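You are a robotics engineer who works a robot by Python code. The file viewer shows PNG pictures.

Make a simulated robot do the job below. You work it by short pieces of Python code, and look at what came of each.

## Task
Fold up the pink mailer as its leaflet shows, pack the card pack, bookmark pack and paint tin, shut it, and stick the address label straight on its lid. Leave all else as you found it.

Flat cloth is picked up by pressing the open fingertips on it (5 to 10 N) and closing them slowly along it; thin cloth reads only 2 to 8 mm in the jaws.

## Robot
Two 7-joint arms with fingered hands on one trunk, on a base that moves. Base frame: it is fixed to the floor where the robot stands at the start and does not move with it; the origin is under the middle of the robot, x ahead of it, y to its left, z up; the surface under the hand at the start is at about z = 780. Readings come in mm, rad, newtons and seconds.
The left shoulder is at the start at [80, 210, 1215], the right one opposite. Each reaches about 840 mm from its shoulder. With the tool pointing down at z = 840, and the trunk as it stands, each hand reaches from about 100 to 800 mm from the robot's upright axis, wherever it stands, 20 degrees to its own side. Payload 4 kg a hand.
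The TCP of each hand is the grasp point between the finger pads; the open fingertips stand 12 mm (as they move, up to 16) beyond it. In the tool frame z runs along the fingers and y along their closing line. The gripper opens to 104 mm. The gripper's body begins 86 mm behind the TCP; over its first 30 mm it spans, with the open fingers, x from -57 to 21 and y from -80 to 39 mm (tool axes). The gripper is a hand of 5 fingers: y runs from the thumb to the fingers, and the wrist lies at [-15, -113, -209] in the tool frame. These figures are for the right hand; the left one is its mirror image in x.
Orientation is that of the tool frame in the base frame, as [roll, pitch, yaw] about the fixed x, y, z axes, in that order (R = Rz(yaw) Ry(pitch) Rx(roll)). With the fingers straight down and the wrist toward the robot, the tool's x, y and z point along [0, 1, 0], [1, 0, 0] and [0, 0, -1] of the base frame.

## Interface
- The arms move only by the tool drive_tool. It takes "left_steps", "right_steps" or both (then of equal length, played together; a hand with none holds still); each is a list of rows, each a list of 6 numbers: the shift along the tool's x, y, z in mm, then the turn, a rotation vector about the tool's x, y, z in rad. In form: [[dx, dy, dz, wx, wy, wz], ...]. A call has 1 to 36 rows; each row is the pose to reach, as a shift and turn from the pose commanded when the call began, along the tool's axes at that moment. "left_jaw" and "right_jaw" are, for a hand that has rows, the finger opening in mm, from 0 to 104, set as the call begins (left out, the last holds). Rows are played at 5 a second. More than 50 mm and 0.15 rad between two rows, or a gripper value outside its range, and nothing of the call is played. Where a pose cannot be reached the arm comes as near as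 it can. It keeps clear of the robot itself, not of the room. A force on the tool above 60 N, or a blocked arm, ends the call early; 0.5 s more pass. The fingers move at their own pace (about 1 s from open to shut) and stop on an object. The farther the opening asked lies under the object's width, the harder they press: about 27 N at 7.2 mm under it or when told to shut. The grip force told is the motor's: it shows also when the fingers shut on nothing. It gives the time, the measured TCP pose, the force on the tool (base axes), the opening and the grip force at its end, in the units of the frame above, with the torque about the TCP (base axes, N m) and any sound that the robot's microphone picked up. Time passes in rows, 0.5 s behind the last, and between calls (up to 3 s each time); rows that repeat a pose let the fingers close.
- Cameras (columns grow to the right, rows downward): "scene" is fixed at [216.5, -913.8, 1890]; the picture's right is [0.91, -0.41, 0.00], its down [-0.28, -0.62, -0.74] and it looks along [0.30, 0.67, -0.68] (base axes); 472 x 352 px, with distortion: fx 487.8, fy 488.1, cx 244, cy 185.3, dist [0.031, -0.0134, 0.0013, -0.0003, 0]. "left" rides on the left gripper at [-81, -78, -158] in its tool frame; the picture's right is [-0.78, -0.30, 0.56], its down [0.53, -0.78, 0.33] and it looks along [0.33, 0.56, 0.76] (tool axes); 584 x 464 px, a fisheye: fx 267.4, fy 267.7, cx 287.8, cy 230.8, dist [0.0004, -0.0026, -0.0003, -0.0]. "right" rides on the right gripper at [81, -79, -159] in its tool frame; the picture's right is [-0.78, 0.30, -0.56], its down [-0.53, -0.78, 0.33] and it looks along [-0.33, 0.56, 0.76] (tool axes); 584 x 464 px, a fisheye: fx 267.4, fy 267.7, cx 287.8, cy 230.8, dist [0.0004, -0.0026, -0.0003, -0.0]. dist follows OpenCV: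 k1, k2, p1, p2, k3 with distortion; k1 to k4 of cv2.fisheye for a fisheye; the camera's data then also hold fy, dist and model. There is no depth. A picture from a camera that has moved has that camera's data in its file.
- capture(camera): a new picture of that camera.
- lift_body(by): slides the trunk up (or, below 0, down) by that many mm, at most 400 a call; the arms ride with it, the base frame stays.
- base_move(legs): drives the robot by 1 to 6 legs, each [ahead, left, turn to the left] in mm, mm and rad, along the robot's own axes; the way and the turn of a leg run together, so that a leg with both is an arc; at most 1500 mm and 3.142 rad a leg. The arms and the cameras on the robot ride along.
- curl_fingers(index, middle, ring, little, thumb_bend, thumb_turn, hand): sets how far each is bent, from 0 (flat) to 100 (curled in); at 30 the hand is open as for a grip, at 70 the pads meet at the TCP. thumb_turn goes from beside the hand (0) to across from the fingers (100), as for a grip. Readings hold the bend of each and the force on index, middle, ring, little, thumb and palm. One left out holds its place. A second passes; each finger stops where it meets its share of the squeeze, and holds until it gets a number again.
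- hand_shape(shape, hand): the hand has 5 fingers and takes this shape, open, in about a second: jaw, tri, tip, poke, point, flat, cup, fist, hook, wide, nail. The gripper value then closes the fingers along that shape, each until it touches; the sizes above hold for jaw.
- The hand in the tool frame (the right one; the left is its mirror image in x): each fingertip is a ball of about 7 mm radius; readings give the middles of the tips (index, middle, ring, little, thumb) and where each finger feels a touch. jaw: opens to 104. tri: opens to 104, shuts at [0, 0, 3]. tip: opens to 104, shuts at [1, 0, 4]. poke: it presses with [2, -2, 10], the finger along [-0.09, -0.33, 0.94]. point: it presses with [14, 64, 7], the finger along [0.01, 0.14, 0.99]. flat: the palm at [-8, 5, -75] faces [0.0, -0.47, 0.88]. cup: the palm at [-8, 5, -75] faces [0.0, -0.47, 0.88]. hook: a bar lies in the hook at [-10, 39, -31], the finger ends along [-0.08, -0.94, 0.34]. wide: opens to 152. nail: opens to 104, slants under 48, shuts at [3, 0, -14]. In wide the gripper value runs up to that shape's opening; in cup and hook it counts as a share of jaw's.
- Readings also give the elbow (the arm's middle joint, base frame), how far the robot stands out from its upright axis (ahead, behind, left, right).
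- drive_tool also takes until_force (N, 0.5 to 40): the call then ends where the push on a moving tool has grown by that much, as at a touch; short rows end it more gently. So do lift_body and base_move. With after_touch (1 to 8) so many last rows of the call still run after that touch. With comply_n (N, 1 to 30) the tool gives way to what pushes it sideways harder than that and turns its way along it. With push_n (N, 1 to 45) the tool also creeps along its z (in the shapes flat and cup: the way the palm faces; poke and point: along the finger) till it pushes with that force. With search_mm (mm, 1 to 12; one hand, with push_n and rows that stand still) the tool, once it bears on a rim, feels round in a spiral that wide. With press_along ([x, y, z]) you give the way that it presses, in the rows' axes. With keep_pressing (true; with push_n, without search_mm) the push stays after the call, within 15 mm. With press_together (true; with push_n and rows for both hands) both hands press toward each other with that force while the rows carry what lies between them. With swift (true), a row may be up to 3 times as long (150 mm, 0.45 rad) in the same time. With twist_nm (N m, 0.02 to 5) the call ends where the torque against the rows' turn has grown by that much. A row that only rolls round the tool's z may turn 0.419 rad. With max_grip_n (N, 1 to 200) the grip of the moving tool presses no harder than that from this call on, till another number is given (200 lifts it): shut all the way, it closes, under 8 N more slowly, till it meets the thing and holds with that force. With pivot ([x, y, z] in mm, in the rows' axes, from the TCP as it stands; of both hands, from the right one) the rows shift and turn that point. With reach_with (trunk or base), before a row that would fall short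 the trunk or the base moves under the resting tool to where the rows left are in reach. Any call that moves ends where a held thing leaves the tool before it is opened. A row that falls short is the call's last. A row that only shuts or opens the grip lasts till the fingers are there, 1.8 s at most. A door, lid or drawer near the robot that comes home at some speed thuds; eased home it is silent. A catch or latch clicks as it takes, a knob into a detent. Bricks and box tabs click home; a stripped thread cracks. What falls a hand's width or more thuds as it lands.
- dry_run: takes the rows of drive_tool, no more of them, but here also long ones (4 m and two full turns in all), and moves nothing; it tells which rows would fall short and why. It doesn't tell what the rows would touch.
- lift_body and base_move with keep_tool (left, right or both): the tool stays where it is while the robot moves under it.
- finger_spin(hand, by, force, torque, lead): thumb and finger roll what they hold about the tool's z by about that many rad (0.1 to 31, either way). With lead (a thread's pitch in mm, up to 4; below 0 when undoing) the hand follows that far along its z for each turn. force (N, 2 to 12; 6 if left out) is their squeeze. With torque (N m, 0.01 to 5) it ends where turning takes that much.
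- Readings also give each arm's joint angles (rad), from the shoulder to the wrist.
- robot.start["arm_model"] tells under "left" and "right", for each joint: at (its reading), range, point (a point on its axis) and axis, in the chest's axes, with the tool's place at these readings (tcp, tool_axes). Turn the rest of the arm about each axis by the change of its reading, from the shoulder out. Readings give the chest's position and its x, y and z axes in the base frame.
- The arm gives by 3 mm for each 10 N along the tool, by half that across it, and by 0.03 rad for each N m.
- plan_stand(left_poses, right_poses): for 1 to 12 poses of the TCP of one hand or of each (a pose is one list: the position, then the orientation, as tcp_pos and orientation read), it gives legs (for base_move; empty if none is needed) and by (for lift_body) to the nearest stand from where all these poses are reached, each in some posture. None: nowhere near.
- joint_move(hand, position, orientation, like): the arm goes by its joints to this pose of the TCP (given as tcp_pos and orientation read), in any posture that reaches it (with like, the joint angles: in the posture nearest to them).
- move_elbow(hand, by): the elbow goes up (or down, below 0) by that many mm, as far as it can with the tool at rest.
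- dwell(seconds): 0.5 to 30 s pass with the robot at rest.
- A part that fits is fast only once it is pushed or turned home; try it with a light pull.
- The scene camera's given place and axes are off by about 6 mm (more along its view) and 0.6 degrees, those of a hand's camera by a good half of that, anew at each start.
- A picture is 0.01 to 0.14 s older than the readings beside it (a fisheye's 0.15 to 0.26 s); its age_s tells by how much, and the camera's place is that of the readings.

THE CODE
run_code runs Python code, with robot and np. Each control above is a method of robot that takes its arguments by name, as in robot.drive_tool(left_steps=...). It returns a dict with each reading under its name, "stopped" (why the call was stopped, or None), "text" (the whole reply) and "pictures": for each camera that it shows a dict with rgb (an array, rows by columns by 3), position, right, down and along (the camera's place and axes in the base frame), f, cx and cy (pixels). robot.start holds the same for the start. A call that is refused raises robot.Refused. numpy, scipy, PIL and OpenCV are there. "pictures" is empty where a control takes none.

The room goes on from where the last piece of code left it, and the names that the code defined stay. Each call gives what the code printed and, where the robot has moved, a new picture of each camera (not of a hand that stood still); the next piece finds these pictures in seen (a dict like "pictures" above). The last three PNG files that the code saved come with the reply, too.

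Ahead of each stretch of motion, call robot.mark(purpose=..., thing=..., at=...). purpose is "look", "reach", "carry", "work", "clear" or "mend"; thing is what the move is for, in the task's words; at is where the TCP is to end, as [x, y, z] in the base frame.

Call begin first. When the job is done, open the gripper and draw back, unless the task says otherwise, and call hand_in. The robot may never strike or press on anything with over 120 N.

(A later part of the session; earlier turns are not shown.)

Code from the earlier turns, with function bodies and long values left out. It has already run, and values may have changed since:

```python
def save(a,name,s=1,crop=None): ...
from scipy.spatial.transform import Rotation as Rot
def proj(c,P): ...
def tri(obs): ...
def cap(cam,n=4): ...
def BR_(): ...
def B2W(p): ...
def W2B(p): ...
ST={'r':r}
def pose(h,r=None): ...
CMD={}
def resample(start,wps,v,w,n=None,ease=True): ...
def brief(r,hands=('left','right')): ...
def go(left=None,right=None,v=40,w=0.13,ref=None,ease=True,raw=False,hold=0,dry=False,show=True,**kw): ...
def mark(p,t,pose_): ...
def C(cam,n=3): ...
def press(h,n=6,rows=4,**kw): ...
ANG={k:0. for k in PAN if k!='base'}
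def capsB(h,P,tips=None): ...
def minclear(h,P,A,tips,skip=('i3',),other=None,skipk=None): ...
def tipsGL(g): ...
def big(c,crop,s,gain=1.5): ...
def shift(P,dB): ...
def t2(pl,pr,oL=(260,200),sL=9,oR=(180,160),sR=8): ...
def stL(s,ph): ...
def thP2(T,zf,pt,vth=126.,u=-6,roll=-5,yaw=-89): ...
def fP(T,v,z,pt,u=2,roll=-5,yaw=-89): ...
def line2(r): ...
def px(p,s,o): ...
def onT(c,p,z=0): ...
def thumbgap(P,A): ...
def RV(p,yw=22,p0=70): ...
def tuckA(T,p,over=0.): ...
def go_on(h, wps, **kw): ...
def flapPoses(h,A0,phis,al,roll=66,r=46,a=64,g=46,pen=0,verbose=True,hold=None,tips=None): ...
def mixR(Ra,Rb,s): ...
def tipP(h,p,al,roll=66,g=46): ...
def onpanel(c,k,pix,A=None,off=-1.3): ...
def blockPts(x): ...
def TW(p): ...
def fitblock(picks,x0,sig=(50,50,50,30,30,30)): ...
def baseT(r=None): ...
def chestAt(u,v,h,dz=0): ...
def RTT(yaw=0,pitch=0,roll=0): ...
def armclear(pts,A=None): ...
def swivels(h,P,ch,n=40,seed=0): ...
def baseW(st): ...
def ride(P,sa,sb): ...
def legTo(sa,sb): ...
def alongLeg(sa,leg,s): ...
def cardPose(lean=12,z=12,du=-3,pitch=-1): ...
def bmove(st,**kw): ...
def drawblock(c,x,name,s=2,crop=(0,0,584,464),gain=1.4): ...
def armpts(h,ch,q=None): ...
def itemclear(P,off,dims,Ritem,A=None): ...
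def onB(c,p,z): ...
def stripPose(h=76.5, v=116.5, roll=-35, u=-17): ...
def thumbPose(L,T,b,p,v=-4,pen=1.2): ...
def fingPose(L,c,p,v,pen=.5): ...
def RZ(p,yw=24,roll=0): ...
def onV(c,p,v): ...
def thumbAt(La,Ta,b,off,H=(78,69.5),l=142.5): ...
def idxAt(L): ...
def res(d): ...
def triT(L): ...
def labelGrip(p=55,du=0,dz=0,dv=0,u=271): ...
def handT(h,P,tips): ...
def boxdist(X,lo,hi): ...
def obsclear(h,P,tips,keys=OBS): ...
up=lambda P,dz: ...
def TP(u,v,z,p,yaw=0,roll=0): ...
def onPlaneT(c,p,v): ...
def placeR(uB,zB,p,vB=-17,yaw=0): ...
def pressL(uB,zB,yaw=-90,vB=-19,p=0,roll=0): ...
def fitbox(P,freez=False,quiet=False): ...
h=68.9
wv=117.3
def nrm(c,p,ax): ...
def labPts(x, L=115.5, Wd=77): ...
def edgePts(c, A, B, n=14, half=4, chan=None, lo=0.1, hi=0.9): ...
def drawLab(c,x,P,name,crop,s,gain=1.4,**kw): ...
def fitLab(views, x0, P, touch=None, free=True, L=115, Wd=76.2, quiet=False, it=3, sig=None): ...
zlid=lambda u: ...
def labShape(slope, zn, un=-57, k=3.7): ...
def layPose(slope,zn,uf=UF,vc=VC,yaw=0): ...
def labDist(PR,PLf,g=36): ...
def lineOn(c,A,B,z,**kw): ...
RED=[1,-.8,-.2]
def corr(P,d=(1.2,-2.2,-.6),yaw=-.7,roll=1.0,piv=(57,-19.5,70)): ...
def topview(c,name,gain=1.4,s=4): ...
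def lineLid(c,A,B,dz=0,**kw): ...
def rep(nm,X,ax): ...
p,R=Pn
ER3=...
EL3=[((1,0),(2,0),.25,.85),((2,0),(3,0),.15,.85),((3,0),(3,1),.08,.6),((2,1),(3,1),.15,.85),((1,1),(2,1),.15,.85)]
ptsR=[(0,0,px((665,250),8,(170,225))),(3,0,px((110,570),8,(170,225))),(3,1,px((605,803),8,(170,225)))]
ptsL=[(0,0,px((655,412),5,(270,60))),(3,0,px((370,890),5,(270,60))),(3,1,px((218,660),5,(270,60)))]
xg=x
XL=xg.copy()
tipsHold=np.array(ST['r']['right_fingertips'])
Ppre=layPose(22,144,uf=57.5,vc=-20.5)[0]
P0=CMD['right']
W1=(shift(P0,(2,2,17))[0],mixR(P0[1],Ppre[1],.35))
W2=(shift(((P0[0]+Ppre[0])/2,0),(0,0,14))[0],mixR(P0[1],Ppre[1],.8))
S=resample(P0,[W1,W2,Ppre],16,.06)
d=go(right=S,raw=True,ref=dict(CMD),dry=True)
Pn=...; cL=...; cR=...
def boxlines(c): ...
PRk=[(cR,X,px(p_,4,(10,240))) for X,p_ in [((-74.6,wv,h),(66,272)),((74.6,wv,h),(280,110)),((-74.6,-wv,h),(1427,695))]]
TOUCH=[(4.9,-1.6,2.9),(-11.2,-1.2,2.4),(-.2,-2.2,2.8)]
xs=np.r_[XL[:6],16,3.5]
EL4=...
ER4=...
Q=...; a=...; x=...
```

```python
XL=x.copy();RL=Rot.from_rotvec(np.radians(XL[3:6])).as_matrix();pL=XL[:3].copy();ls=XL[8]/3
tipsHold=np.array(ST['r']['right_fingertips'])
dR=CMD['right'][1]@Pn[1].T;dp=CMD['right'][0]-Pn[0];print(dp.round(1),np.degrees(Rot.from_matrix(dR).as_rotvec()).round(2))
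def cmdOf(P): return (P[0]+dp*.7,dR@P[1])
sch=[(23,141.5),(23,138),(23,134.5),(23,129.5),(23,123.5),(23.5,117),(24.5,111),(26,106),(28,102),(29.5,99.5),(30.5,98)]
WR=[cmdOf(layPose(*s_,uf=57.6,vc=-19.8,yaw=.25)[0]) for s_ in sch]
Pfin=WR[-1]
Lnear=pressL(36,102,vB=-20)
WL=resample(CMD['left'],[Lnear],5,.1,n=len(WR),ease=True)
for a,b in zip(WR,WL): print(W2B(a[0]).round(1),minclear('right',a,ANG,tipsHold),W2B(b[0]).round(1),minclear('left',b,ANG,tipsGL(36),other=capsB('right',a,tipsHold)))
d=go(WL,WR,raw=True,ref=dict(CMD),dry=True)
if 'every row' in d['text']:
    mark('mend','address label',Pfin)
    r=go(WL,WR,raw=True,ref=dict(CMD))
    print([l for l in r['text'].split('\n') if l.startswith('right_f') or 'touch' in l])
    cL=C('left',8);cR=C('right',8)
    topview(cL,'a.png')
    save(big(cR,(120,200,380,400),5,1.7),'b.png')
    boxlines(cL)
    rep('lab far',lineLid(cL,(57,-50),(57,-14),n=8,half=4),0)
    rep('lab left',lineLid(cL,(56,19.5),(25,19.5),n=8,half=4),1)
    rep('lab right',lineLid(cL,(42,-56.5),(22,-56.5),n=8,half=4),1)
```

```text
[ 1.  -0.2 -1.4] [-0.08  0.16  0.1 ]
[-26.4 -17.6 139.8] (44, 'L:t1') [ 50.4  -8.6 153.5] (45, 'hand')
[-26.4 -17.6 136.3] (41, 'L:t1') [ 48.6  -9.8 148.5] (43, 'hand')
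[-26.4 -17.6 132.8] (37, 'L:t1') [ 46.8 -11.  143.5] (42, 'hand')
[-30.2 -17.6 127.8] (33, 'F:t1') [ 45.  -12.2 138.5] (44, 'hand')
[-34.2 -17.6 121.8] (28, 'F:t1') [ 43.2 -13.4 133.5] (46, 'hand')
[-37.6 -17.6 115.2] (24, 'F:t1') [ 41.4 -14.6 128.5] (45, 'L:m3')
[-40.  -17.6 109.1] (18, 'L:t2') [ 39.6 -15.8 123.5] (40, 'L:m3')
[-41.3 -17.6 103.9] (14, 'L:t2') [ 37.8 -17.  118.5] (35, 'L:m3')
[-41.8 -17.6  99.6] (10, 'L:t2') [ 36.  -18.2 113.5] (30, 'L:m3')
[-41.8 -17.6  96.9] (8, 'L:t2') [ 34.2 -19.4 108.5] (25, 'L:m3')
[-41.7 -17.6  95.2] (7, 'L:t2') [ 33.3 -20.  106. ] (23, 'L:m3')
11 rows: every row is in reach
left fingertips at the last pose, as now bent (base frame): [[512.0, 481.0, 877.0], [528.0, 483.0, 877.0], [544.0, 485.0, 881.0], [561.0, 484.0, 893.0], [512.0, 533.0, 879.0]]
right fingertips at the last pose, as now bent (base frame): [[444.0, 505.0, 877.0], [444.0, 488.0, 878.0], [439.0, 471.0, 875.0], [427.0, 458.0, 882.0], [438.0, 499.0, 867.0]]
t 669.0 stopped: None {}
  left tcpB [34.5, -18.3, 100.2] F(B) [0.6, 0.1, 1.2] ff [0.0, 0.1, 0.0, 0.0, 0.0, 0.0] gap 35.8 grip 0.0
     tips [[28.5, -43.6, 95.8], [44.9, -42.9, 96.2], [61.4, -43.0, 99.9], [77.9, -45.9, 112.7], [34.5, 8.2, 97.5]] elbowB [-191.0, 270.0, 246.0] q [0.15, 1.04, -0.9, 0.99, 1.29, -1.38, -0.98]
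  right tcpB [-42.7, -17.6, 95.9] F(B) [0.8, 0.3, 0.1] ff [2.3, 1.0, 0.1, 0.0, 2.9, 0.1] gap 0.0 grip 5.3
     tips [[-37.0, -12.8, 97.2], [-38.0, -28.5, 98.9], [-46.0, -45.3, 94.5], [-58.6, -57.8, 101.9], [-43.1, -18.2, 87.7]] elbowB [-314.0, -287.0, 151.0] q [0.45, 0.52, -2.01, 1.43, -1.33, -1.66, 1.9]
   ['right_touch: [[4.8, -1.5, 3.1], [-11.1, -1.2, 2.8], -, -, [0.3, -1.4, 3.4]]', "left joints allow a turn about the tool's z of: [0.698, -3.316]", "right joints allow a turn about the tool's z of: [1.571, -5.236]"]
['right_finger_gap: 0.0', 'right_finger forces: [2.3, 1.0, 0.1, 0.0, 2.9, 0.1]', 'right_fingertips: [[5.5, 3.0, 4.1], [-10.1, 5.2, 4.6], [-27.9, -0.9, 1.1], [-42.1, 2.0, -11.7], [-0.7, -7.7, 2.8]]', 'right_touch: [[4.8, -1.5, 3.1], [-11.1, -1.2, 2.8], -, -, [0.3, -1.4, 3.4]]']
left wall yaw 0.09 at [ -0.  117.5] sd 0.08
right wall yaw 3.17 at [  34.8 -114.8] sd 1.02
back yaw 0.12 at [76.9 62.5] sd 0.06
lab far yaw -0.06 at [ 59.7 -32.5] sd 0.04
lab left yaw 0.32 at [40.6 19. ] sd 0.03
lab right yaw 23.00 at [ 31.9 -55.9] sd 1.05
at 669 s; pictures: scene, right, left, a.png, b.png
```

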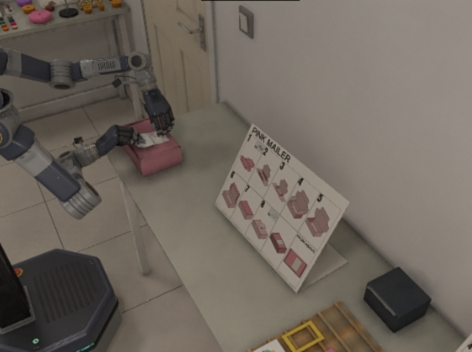

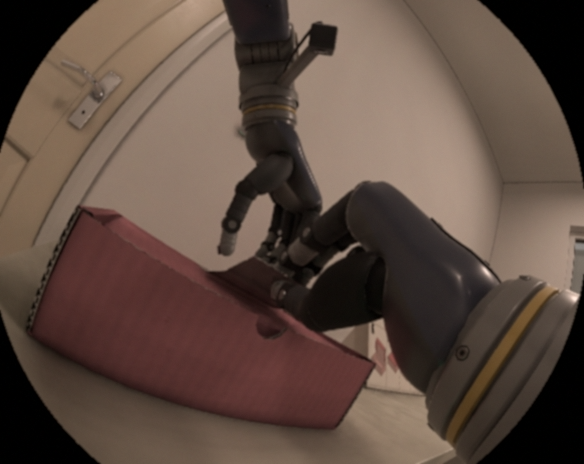

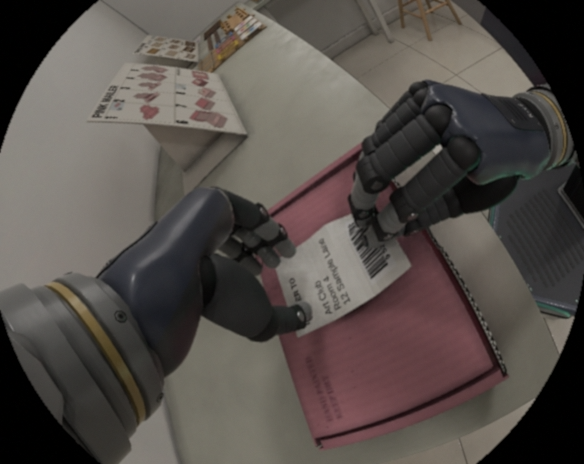

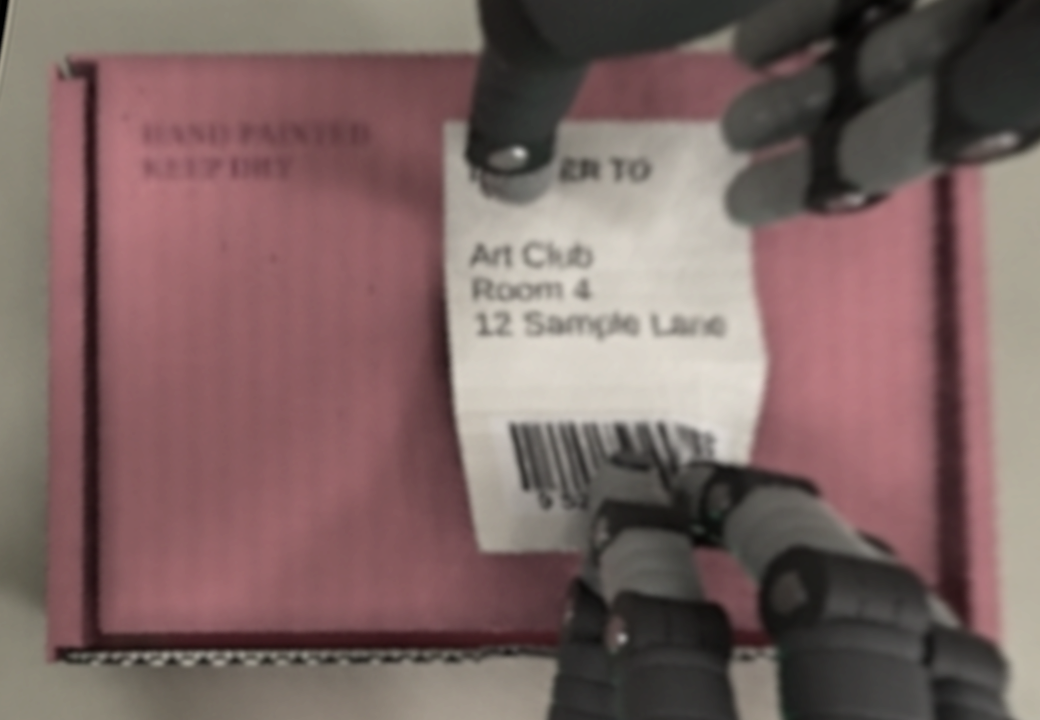

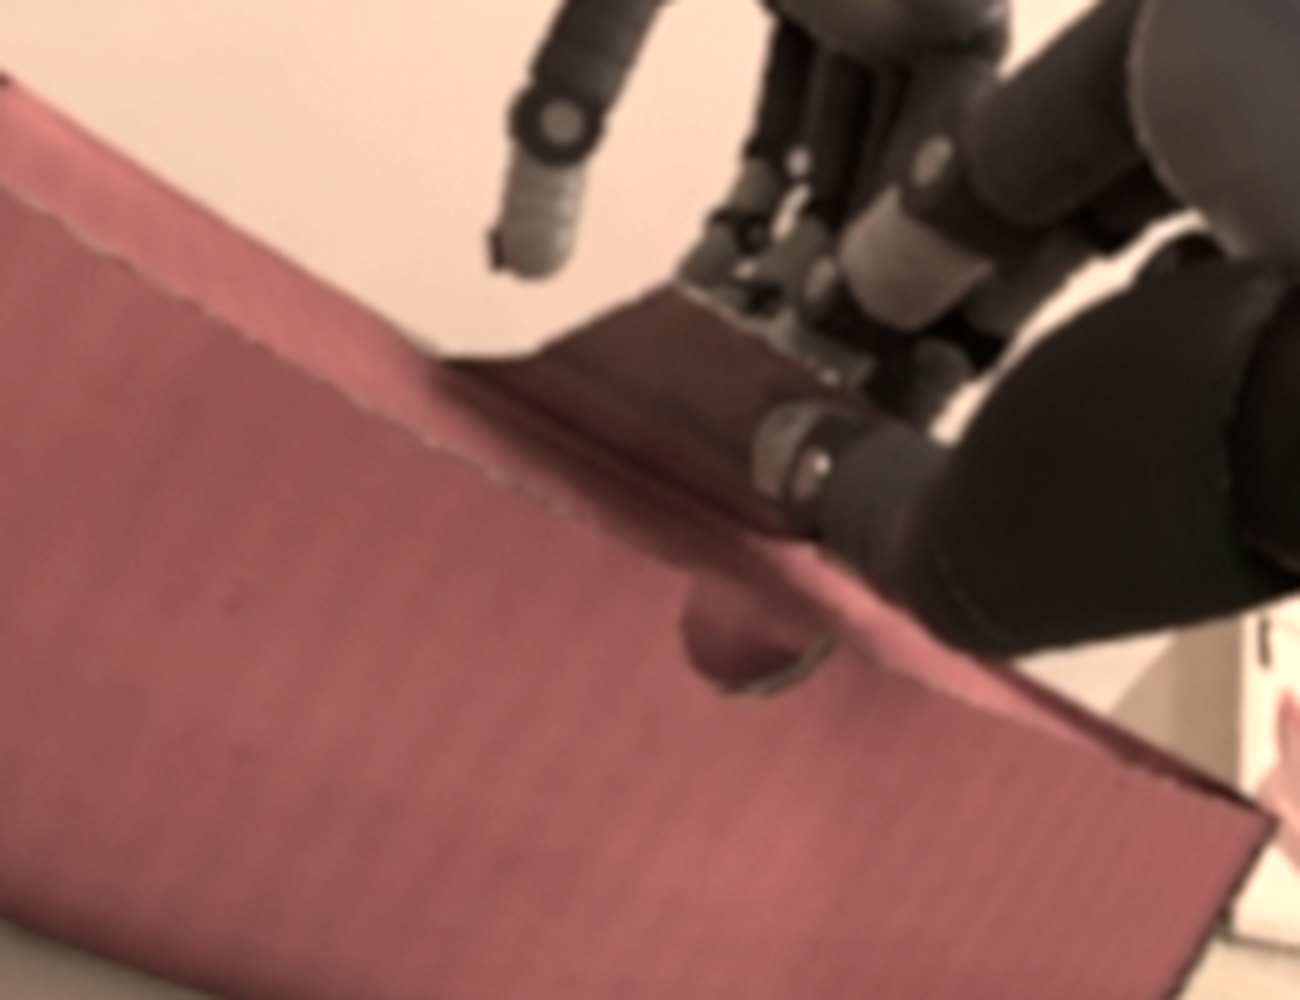

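```python
Lc=shift(CMD['left'],(0,0,-22))
mark('work','address label',shift(Lc,(0,0,-4)))
r=go(left=[Lc],v=10,ref=dict(CMD),show=False)
r=press('left',12,rows=7)
print([l for l in r['text'].split('\n') if l.startswith(('left_mean','left_finger f'))])
P0=CMD['right'];yv=P0[1][:,1]
Popen=(P0[0]+yv*13.5,P0[1])
mark('clear','address label',Popen)
r=go(right=[(P0[0]+yv*7,P0[1]),Popen,Popen,Popen,Popen],raw=True,ref=dict(CMD),right_jaw=30,max_grip_n=200)
brief(r,('left',))
print([l for l in r['text'].split('\n') if l.startswith(('right_f','right_mean','right_bend'))])
cL=C('left',6);cR=C('right',6)
save(big(cL,(250,130,540,440),4,1.3),'a.png')
save(big(cR,(120,200,380,400),5,1.7),'b.png')
```

```text
t 672.1 stopped: None {}
  left tcpB [34.7, -18.7, 80.3] F(B) [-3.1, 1.1, 13.6] ff [1.7, 5.6, 0.1, 0.0, 5.8, 0.0] gap 37.3 grip 0.0
     tips [[28.6, -44.0, 76.0], [45.5, -42.7, 76.8], [61.5, -43.5, 80.3], [77.9, -46.4, 93.1], [35.5, 7.7, 77.9]] elbowB [-193.0, 268.0, 235.0] q [0.14, 1.01, -0.9, 0.96, 1.27, -1.34, -1.02]
   ['left_touch: [[-10.0, 26.5, 11.7], [14.1, 21.5, 10.7], -, -, [-4.2, -28.0, 11.1]]', 'right_touch: [[4.7, -2.3, 3.5], [-11.0, -0.6, 3.0], -, -, [0.0, -2.4, 3.6]]', "left joints allow a turn about the tool's z of: [0.698, -3.142]"]
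['left_mean force: [-1.68, 0.51, 10.97]', 'left_finger forces: [1.7, 5.6, 0.1, 0.0, 5.8, 0.0]']
t 673.6 stopped: None {}
  right tcpB [-36.5, -17.9, 106.8] F(B) [0.1, -0.1, 0.1] ff [0.0, 0.0, 0.1, 0.0, 0.7, 0.1] gap 37.2 grip 0.1
     tips [[-24.1, -13.8, 125.3], [-26.8, -31.4, 125.2], [-31.1, -47.7, 127.6], [-44.3, -60.6, 134.1], [-46.4, -17.3, 76.7]] elbowB [-309.0, -290.0, 157.0] q [0.46, 0.54, -2.0, 1.46, -1.31, -1.64, 1.87]
   ['left_touch: [[-10.7, 26.1, 12.7], [12.9, 22.0, 10.3], -, -, [-4.4, -29.2, 11.2]]', 'right_touch: [-, -, -, -, [-0.3, -26.2, 0.6]]', "right joints allow a turn about the tool's z of: [1.571, -2.793]"]
t 673.6 stopped: None {}
  left tcpB [34.6, -18.8, 80.5] F(B) [-1.4, 0.2, 13.0] ff [1.0, 6.7, 0.0, 0.1, 3.9, 0.0] gap 36.5 grip 0.0
     tips [[28.7, -44.1, 76.1], [45.9, -42.8, 77.1], [61.5, -43.6, 80.4], [77.9, -46.4, 93.3], [35.1, 6.8, 77.4]] elbowB [-193.0, 268.0, 235.0] q [0.14, 1.01, -0.9, 0.96, 1.27, -1.34, -1.02]
   ['left_touch: [[-10.7, 26.1, 12.7], [12.9, 22.0, 10.3], -, -, [-4.4, -29.2, 11.2]]', 'right_touch: [-, -, -, -, [-0.3, -26.2, 0.6]]', "right joints allow a turn about the tool's z of: [1.571, -2.793]"]
['right_mean force: [-0.28, -0.34, -0.14]', 'right_finger_gap: 37.2', 'right_bend: [59.0, 59.0, 58.0, 58.0, 55.0, 100.0]', 'right_finger forces: [0.0, 0.0, 0.1, 0.0, 0.7, 0.1]', 'right_fingertips: [[5.9, 21.5, 3.9], [-11.9, 21.4, 3.8], [-28.6, 23.0, 1.0], [-43.2, 24.9, -11.9], [-0.9, -31.6, 2.1]]']
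at 674 s; pictures: scene, right, left, a.png, b.png
```

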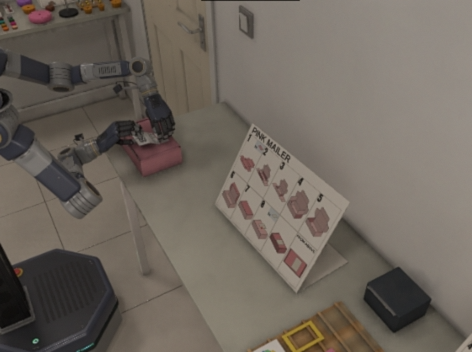

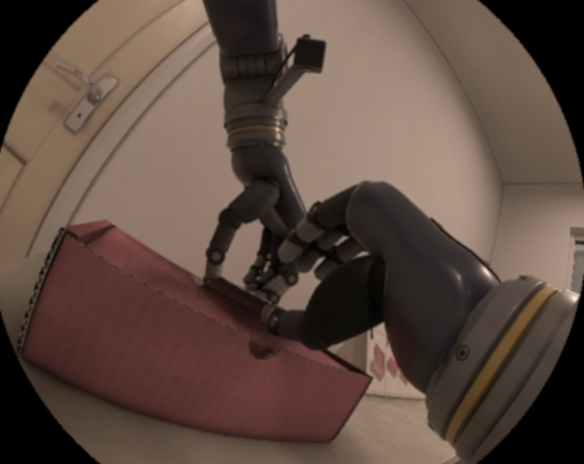

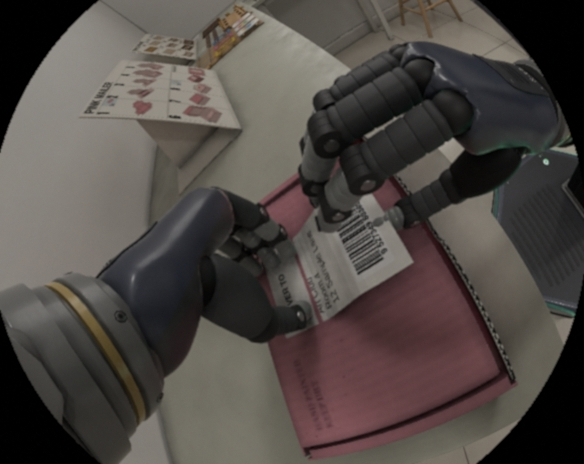

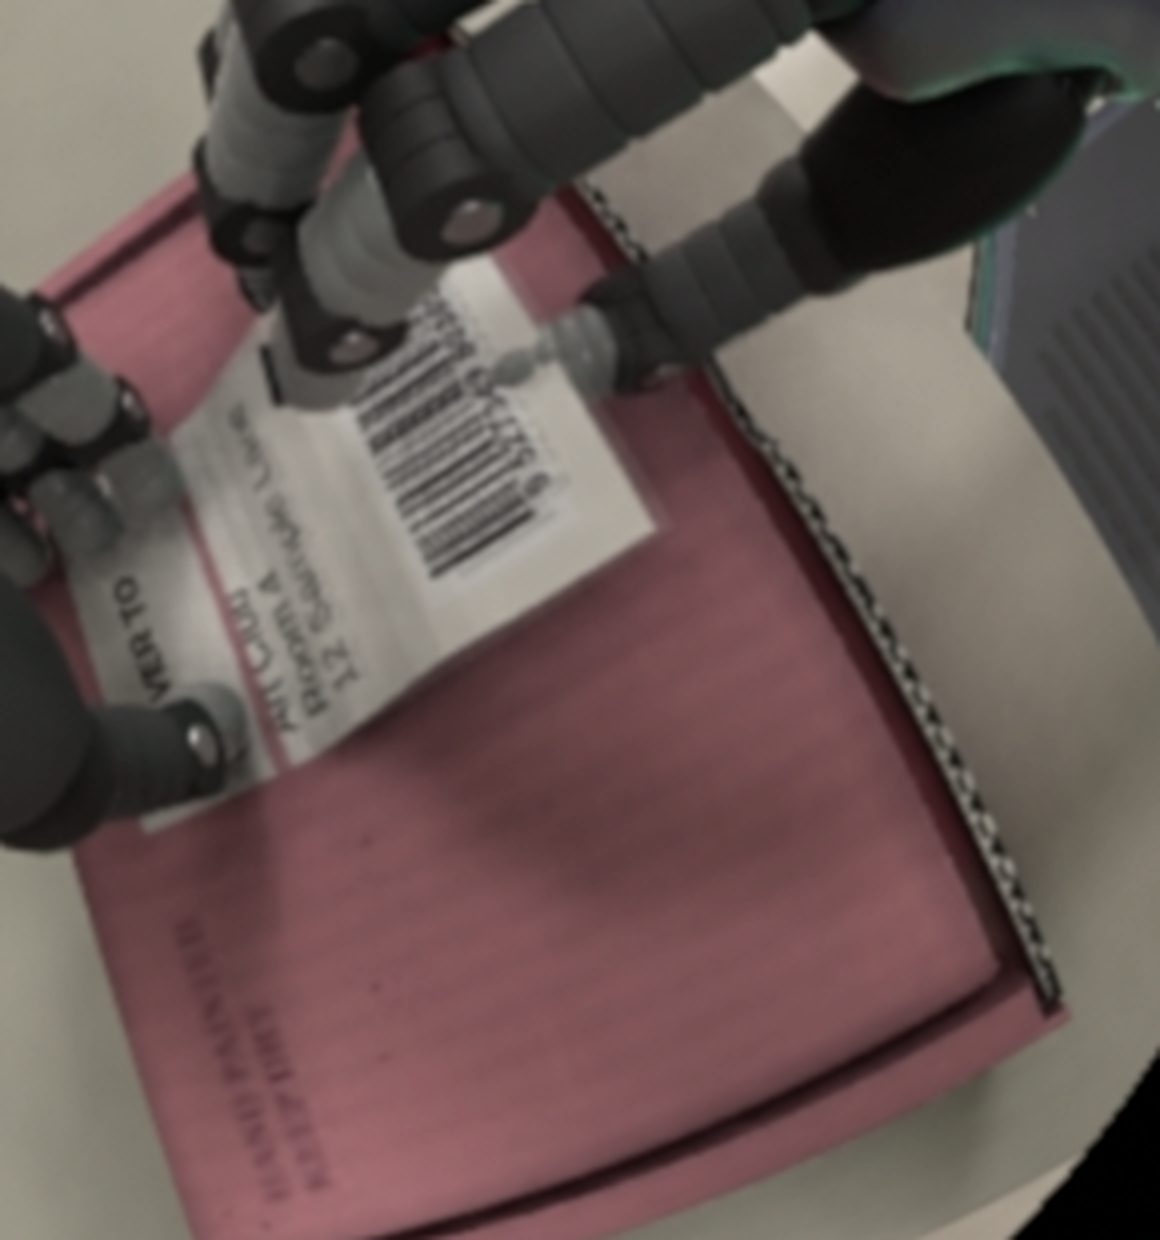

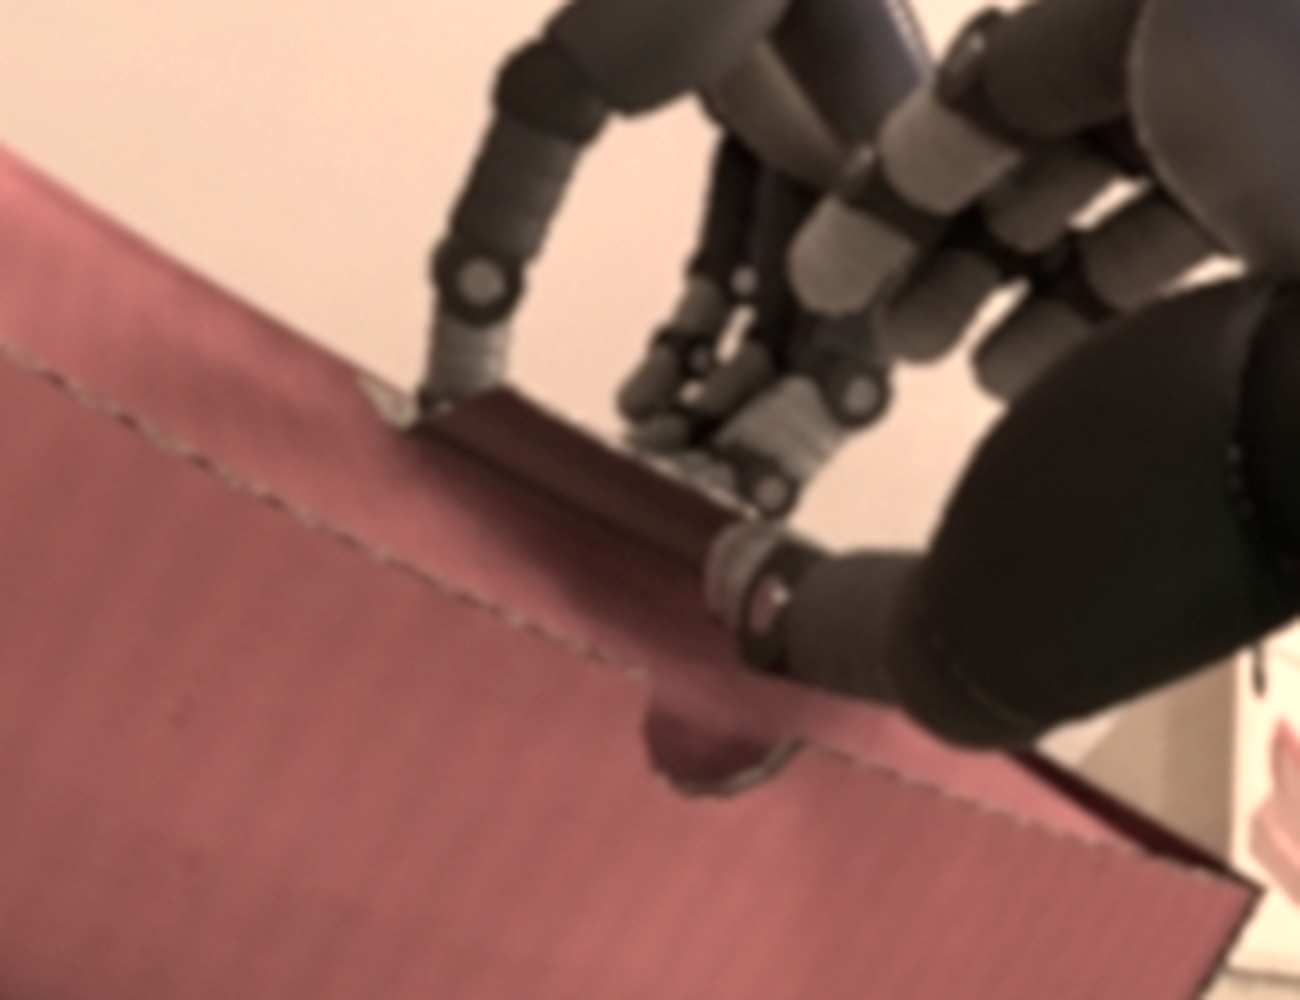

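```python
k=robot.capture(camera='left');print([kk for kk in k if kk!='pictures']);print(k['text'][:1500])
cL=C('left',8);cR=C('right',8)
cL_h,cR_h=cL,cR
save(big(cL,(260,170,430,350),7,1.3),'a.png')
save(big(cR,(175,255,315,365),9,2.4),'b.png')
topview(cL,'c.png')
```

```text
['stopped', 'text', 'taken']
taken
at 674 s; pictures: a.png, b.png, c.png
```

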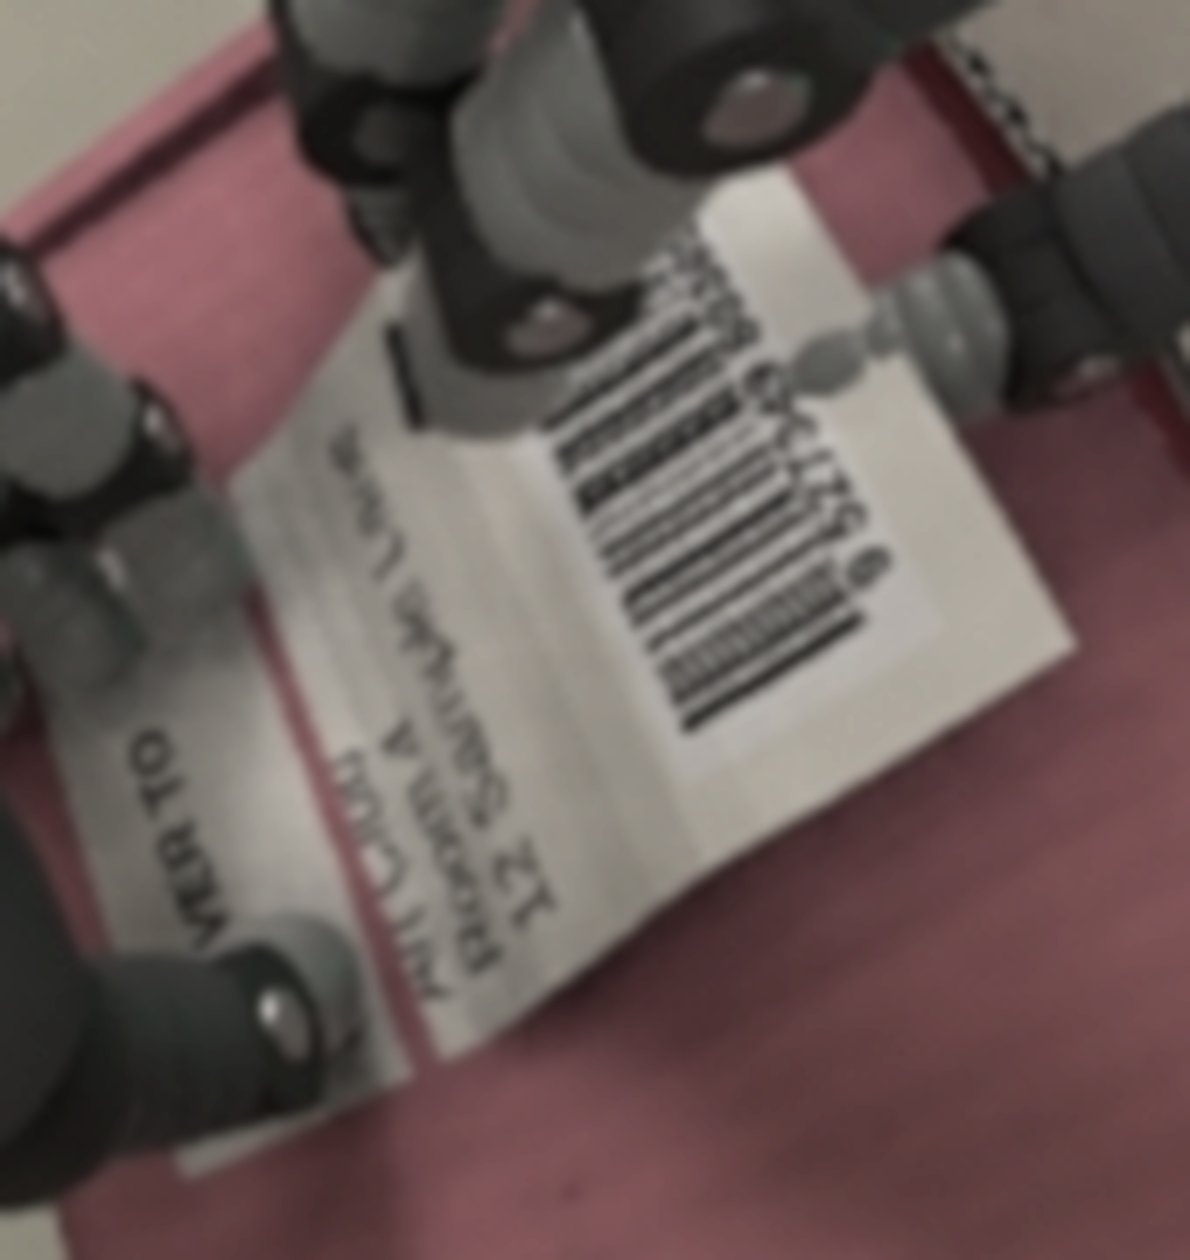

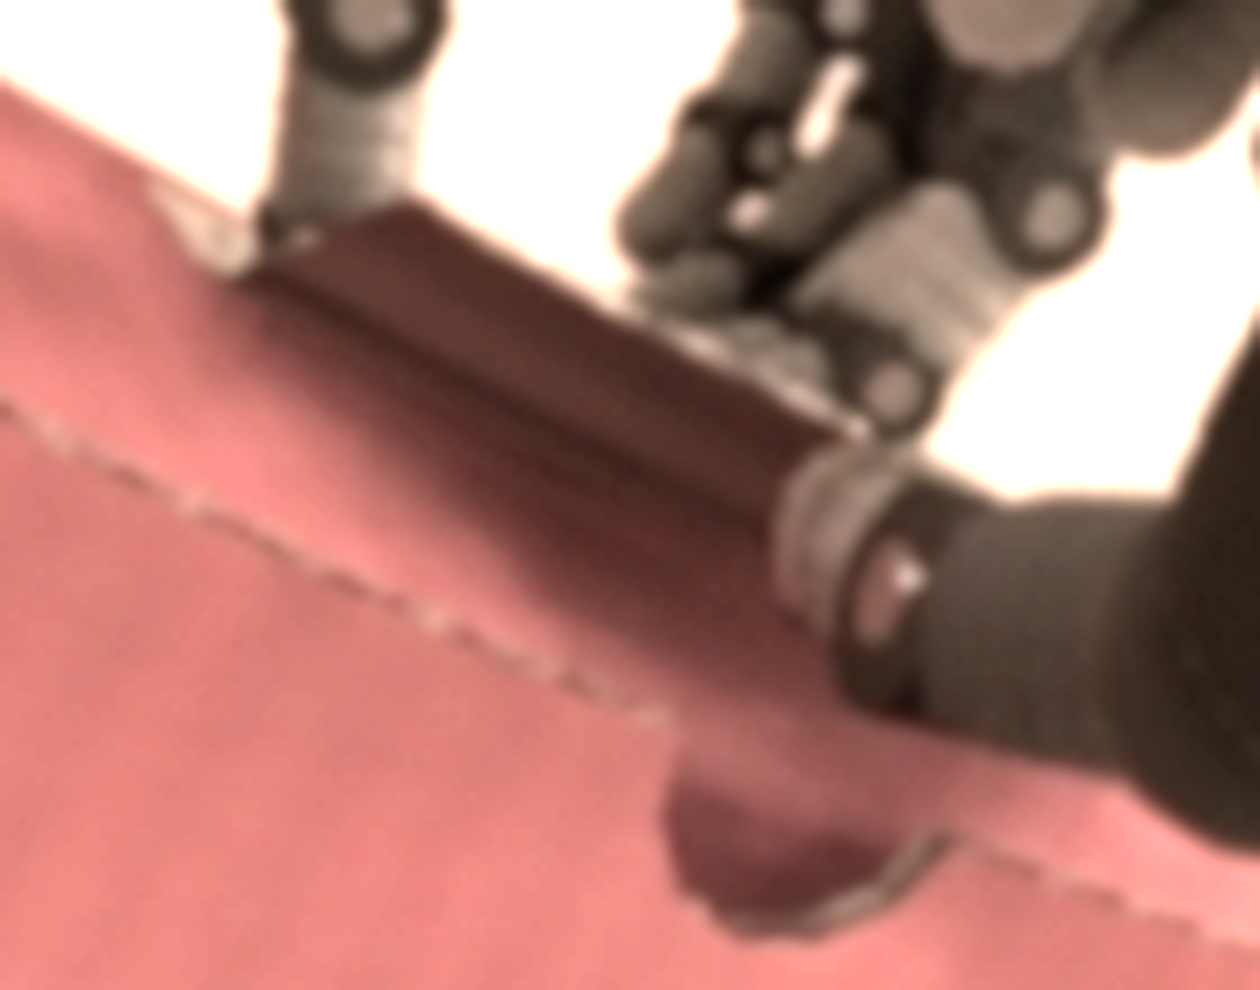

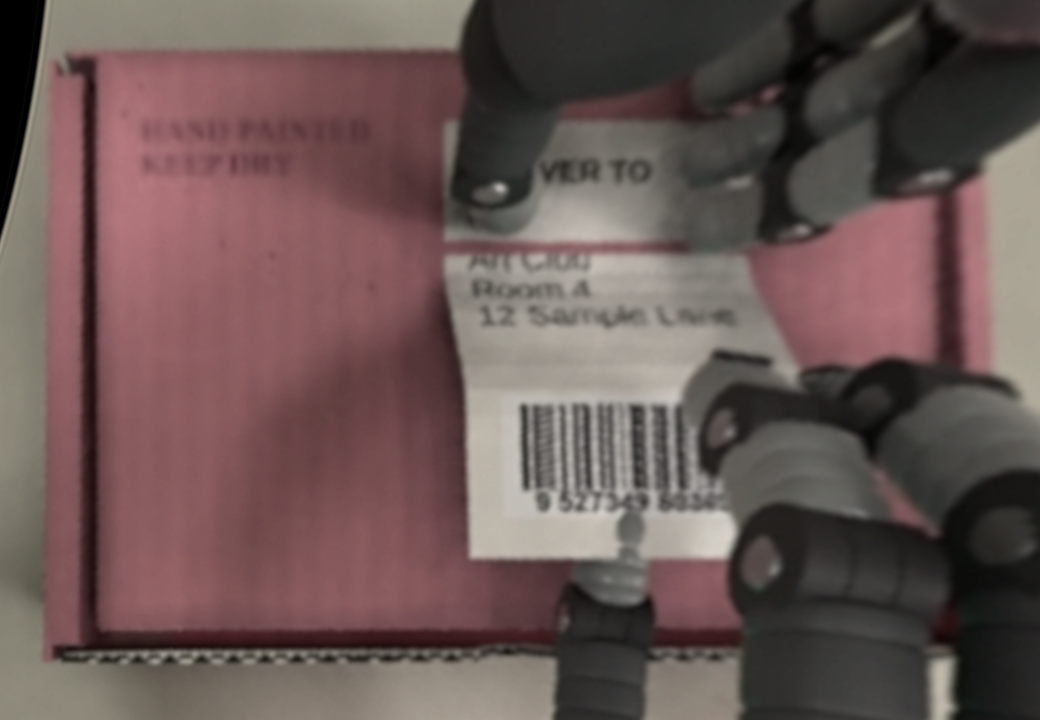

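```python
print('near-left',t2((1077,650),(410,198),(260,170),7,(175,255),9))
p,R=pose('right');tipsO=np.array(ST['r']['right_fingertips'])
print('j1-left on v=19',onV(cL,px((705,875),7,(260,170)),19) if 'onV' in globals() else '')
print('thumb proj',((proj(cR,p+R@tipsO[4])-(175,255)+.5)*9).round(),((proj(cL,p+R@tipsO[4])-(260,170)+.5)*7).round())
print('blob',onV(cL,px((825,365),7,(260,170)),-17.3))
th=W2B(p+R@tipsO[4]);print(th)
Lp=pose('left');tL=np.array(ST['r']['left_fingertips'])
def peelPose(D,tip,P=None):
    P=P or (p,R);Rn=BR_()@Rot.from_euler('y',D,degrees=True).as_matrix()@BR_().T@P[1]
    return (B2W(tip)-Rn@tipsO[4],Rn)
for D in (0,15,20,25,30,35,40,45):
    for tip in ((-46,th[1],80),(-46,th[1],86),(-54,th[1],82)):
        P=peelPose(D,tip);X,Rr,N=capsB('right',P,tipsO);Y,Ry,M=capsB('left',Lp,tL);dd=np.linalg.norm(X[:,None]-Y[None],axis=2)-Rr[:,None]-Ry[None];i,j=np.unravel_index(dd.argmin(),dd.shape)
        print(D,tip[0],tip[2],round(dd.min()),N[i],M[j],minclear('right',P,ANG,tipsO),end=' | ')
    print()
```

```text
near-left (array([-48. ,  24.5,  88.5]), [array([1.5, 8.2]), array([7.8, 2.2])])
j1-left on v=19 [-11.1  19.   84.2]
thumb proj [856. 598.] [881. 380.]
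blob [-42.9 -17.3  85.7]
[-46.38078084 -17.27392679  76.71248027]
0 -46 80 33 m2 palm (-1, 'L:t2') | 0 -46 86 32 m2 palm (5, 'L:t2') | 0 -54 82 40 m2 palm (2, 'L:t2') | 
15 -46 80 20 r2 palm (2, 'L:t3') | 15 -46 86 18 m2 palm (8, 'L:t3') | 15 -54 82 26 m2 palm (4, 'L:t3') | 
20 -46 80 16 r2 palm (2, 'L:t3') | 20 -46 86 13 r2 palm (8, 'L:t3') | 20 -54 82 22 r2 palm (4, 'L:t3') | 
25 -46 80 12 r2 palm (2, 'L:t3') | 25 -46 86 10 r2 palm (8, 'L:t3') | 25 -54 82 19 r2 palm (4, 'L:t3') | 
30 -46 80 7 m1 palm (2, 'L:t3') | 30 -46 86 6 r2 palm (8, 'L:t3') | 30 -54 82 14 m1 palm (4, 'L:t3') | 
35 -46 80 2 r1 palm (2, 'L:t3') | 35 -46 86 1 m1 palm (8, 'L:t3') | 35 -54 82 9 m1 palm (4, 'L:t3') | 
40 -46 80 -4 r1 palm (2, 'L:t3') | 40 -46 86 -4 r1 palm (8, 'L:t3') | 40 -54 82 4 r1 palm (4, 'L:t3') | 
45 -46 80 -7 r1 palm (2, 'L:t3') | 45 -46 86 -10 r1 palm (8, 'L:t3') | 45 -54 82 -1 r1 palm (4, 'L:t3') |
at 674 s; pictures: none, as the robot has not moved
```

```python
tipsO[4]=[-.9,-27,2.6]
Pc=CMD['right'];th=W2B(Pc[0]+Pc[1]@tipsO[4]);print(th,W2B(p+R@tipsO[4]))
off=th-W2B(p+R@tipsO[4])
seq=[(5,-44.5,81.5),(10,-44.5,82),(15,-44.5,82),(20,-44.8,82),(25,-45.8,82),(29,-48,82),(32,-52,82),(35,-56,82),(37,-61,82.5),(37,-66,83.5)]
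WP=[peelPose(D,np.array([u,-17.3,z])+off*[1,1,.5],Pc) for D,u,z in seq]
for P in WP: print(W2B(P[0]).round(1),minclear('right',P,ANG,tipsO),minclear('right',P,{**ANG},tipsO,other=capsB('left',Lp,tL)))
d=go(right=WP,raw=True,ref=dict(CMD),dry=True)
```

```text
[-44.53523828 -18.03864331  81.75632123] [-44.2180543  -17.60433677  80.78966596]
[-34.7 -18.1 107.2] (2, 'L:t2') (2, 'L:t2')
[-32.6 -18.1 106.7] (4, 'L:t3') (4, 'L:t3')
[-30.5 -18.1 105.5] (4, 'L:t3') (4, 'L:t3')
[-28.9 -18.1 104.2] (4, 'L:t3') (4, 'L:t3')
[-28.  -18.1 102.7] (5, 'L:t3') (5, 'L:t3')
[-28.9 -18.1 101.4] (5, 'L:t3') (5, 'L:t3')
[-31.9 -18.1 100.4] (5, 'L:t3') (5, 'L:t3')
[-35.  -18.1  99.3] (5, 'L:t3') (5, 'L:t3')
[-39.4 -18.1  99. ] (5, 'L:t3') (5, 'L:t3')
[-44.4 -18.1 100. ] (6, 'L:t3') (6, 'L:t3')
10 rows: every row is in reach
right fingertips at the last pose, as now bent (base frame): [[458.0, 505.0, 888.0], [457.0, 488.0, 889.0], [455.0, 471.0, 893.0], [451.0, 457.0, 907.0], [417.0, 497.0, 865.0]]
at 674 s; pictures: scene
```

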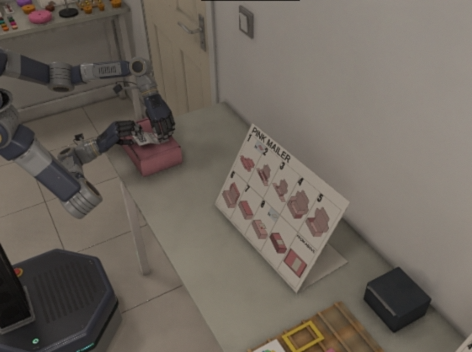

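```python
mark('clear','address label',WP[-1])
r=go(right=WP,raw=True,ref=dict(CMD),until_force=5)
brief(r,('left',))
print([l for l in r['text'].split('\n') if l.startswith(('right_f','right_mean','right_bend'))])
cap('left',3)
cL=C('left',6);cR=C('right',6)
save(big(cL,(250,130,540,440),4,1.3),'a.png')
save(big(cR,(120,200,380,400),5,1.7),'b.png')
```

```text
t 676.8 stopped: None {}
  right tcpB [-44.5, -17.8, 99.6] F(B) [-0.2, -0.2, -0.1] ff [0.0, 0.0, 0.0, 0.0, 0.0, 0.0] gap 31.0 grip 0.0
     tips [[-23.4, -13.8, 106.9], [-25.7, -31.4, 108.3], [-27.8, -46.8, 112.7], [-34.4, -60.6, 126.0], [-62.7, -16.7, 85.2]] elbowB [-315.0, -281.0, 148.0] q [0.43, 0.53, -1.64, 1.83, -0.64, -1.55, 1.27]
   ['left_touch: [-, [13.1, 23.6, 12.1], -, -, [-3.2, -30.4, 12.2]]', "right joints allow a turn about the tool's z of: [1.745, -1.745]"]
t 676.8 stopped: None {}
  left tcpB [34.4, -18.9, 80.8] F(B) [-0.4, -0.6, 11.2] ff [0.0, 8.0, 0.0, 0.0, 3.7, 0.0] gap 37.2 grip 0.1
     tips [[28.4, -44.3, 76.4], [45.8, -43.9, 76.9], [61.3, -43.7, 80.8], [77.7, -46.6, 93.7], [34.3, 8.5, 78.1]] elbowB [-195.0, 267.0, 235.0] q [0.14, 1.01, -0.9, 0.96, 1.27, -1.34, -1.02]
   ['left_touch: [-, [13.1, 23.6, 12.1], -, -, [-3.2, -30.4, 12.2]]', "right joints allow a turn about the tool's z of: [1.745, -1.745]"]
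['right_finger_gap: 31.0', 'right_bend: [59.0, 59.0, 58.0, 58.0, 58.0, 100.0]', 'right_finger forces: [0.0, 0.0, 0.0, 0.0, 0.0, 0.0]', 'right_fingertips: [[5.9, 21.5, 3.9], [-11.9, 21.4, 3.8], [-27.7, 22.8, 1.0], [-43.2, 24.9, -11.9], [0.0, -23.0, 3.0]]']
at 677 s; pictures: scene, right, a.png, b.png
```

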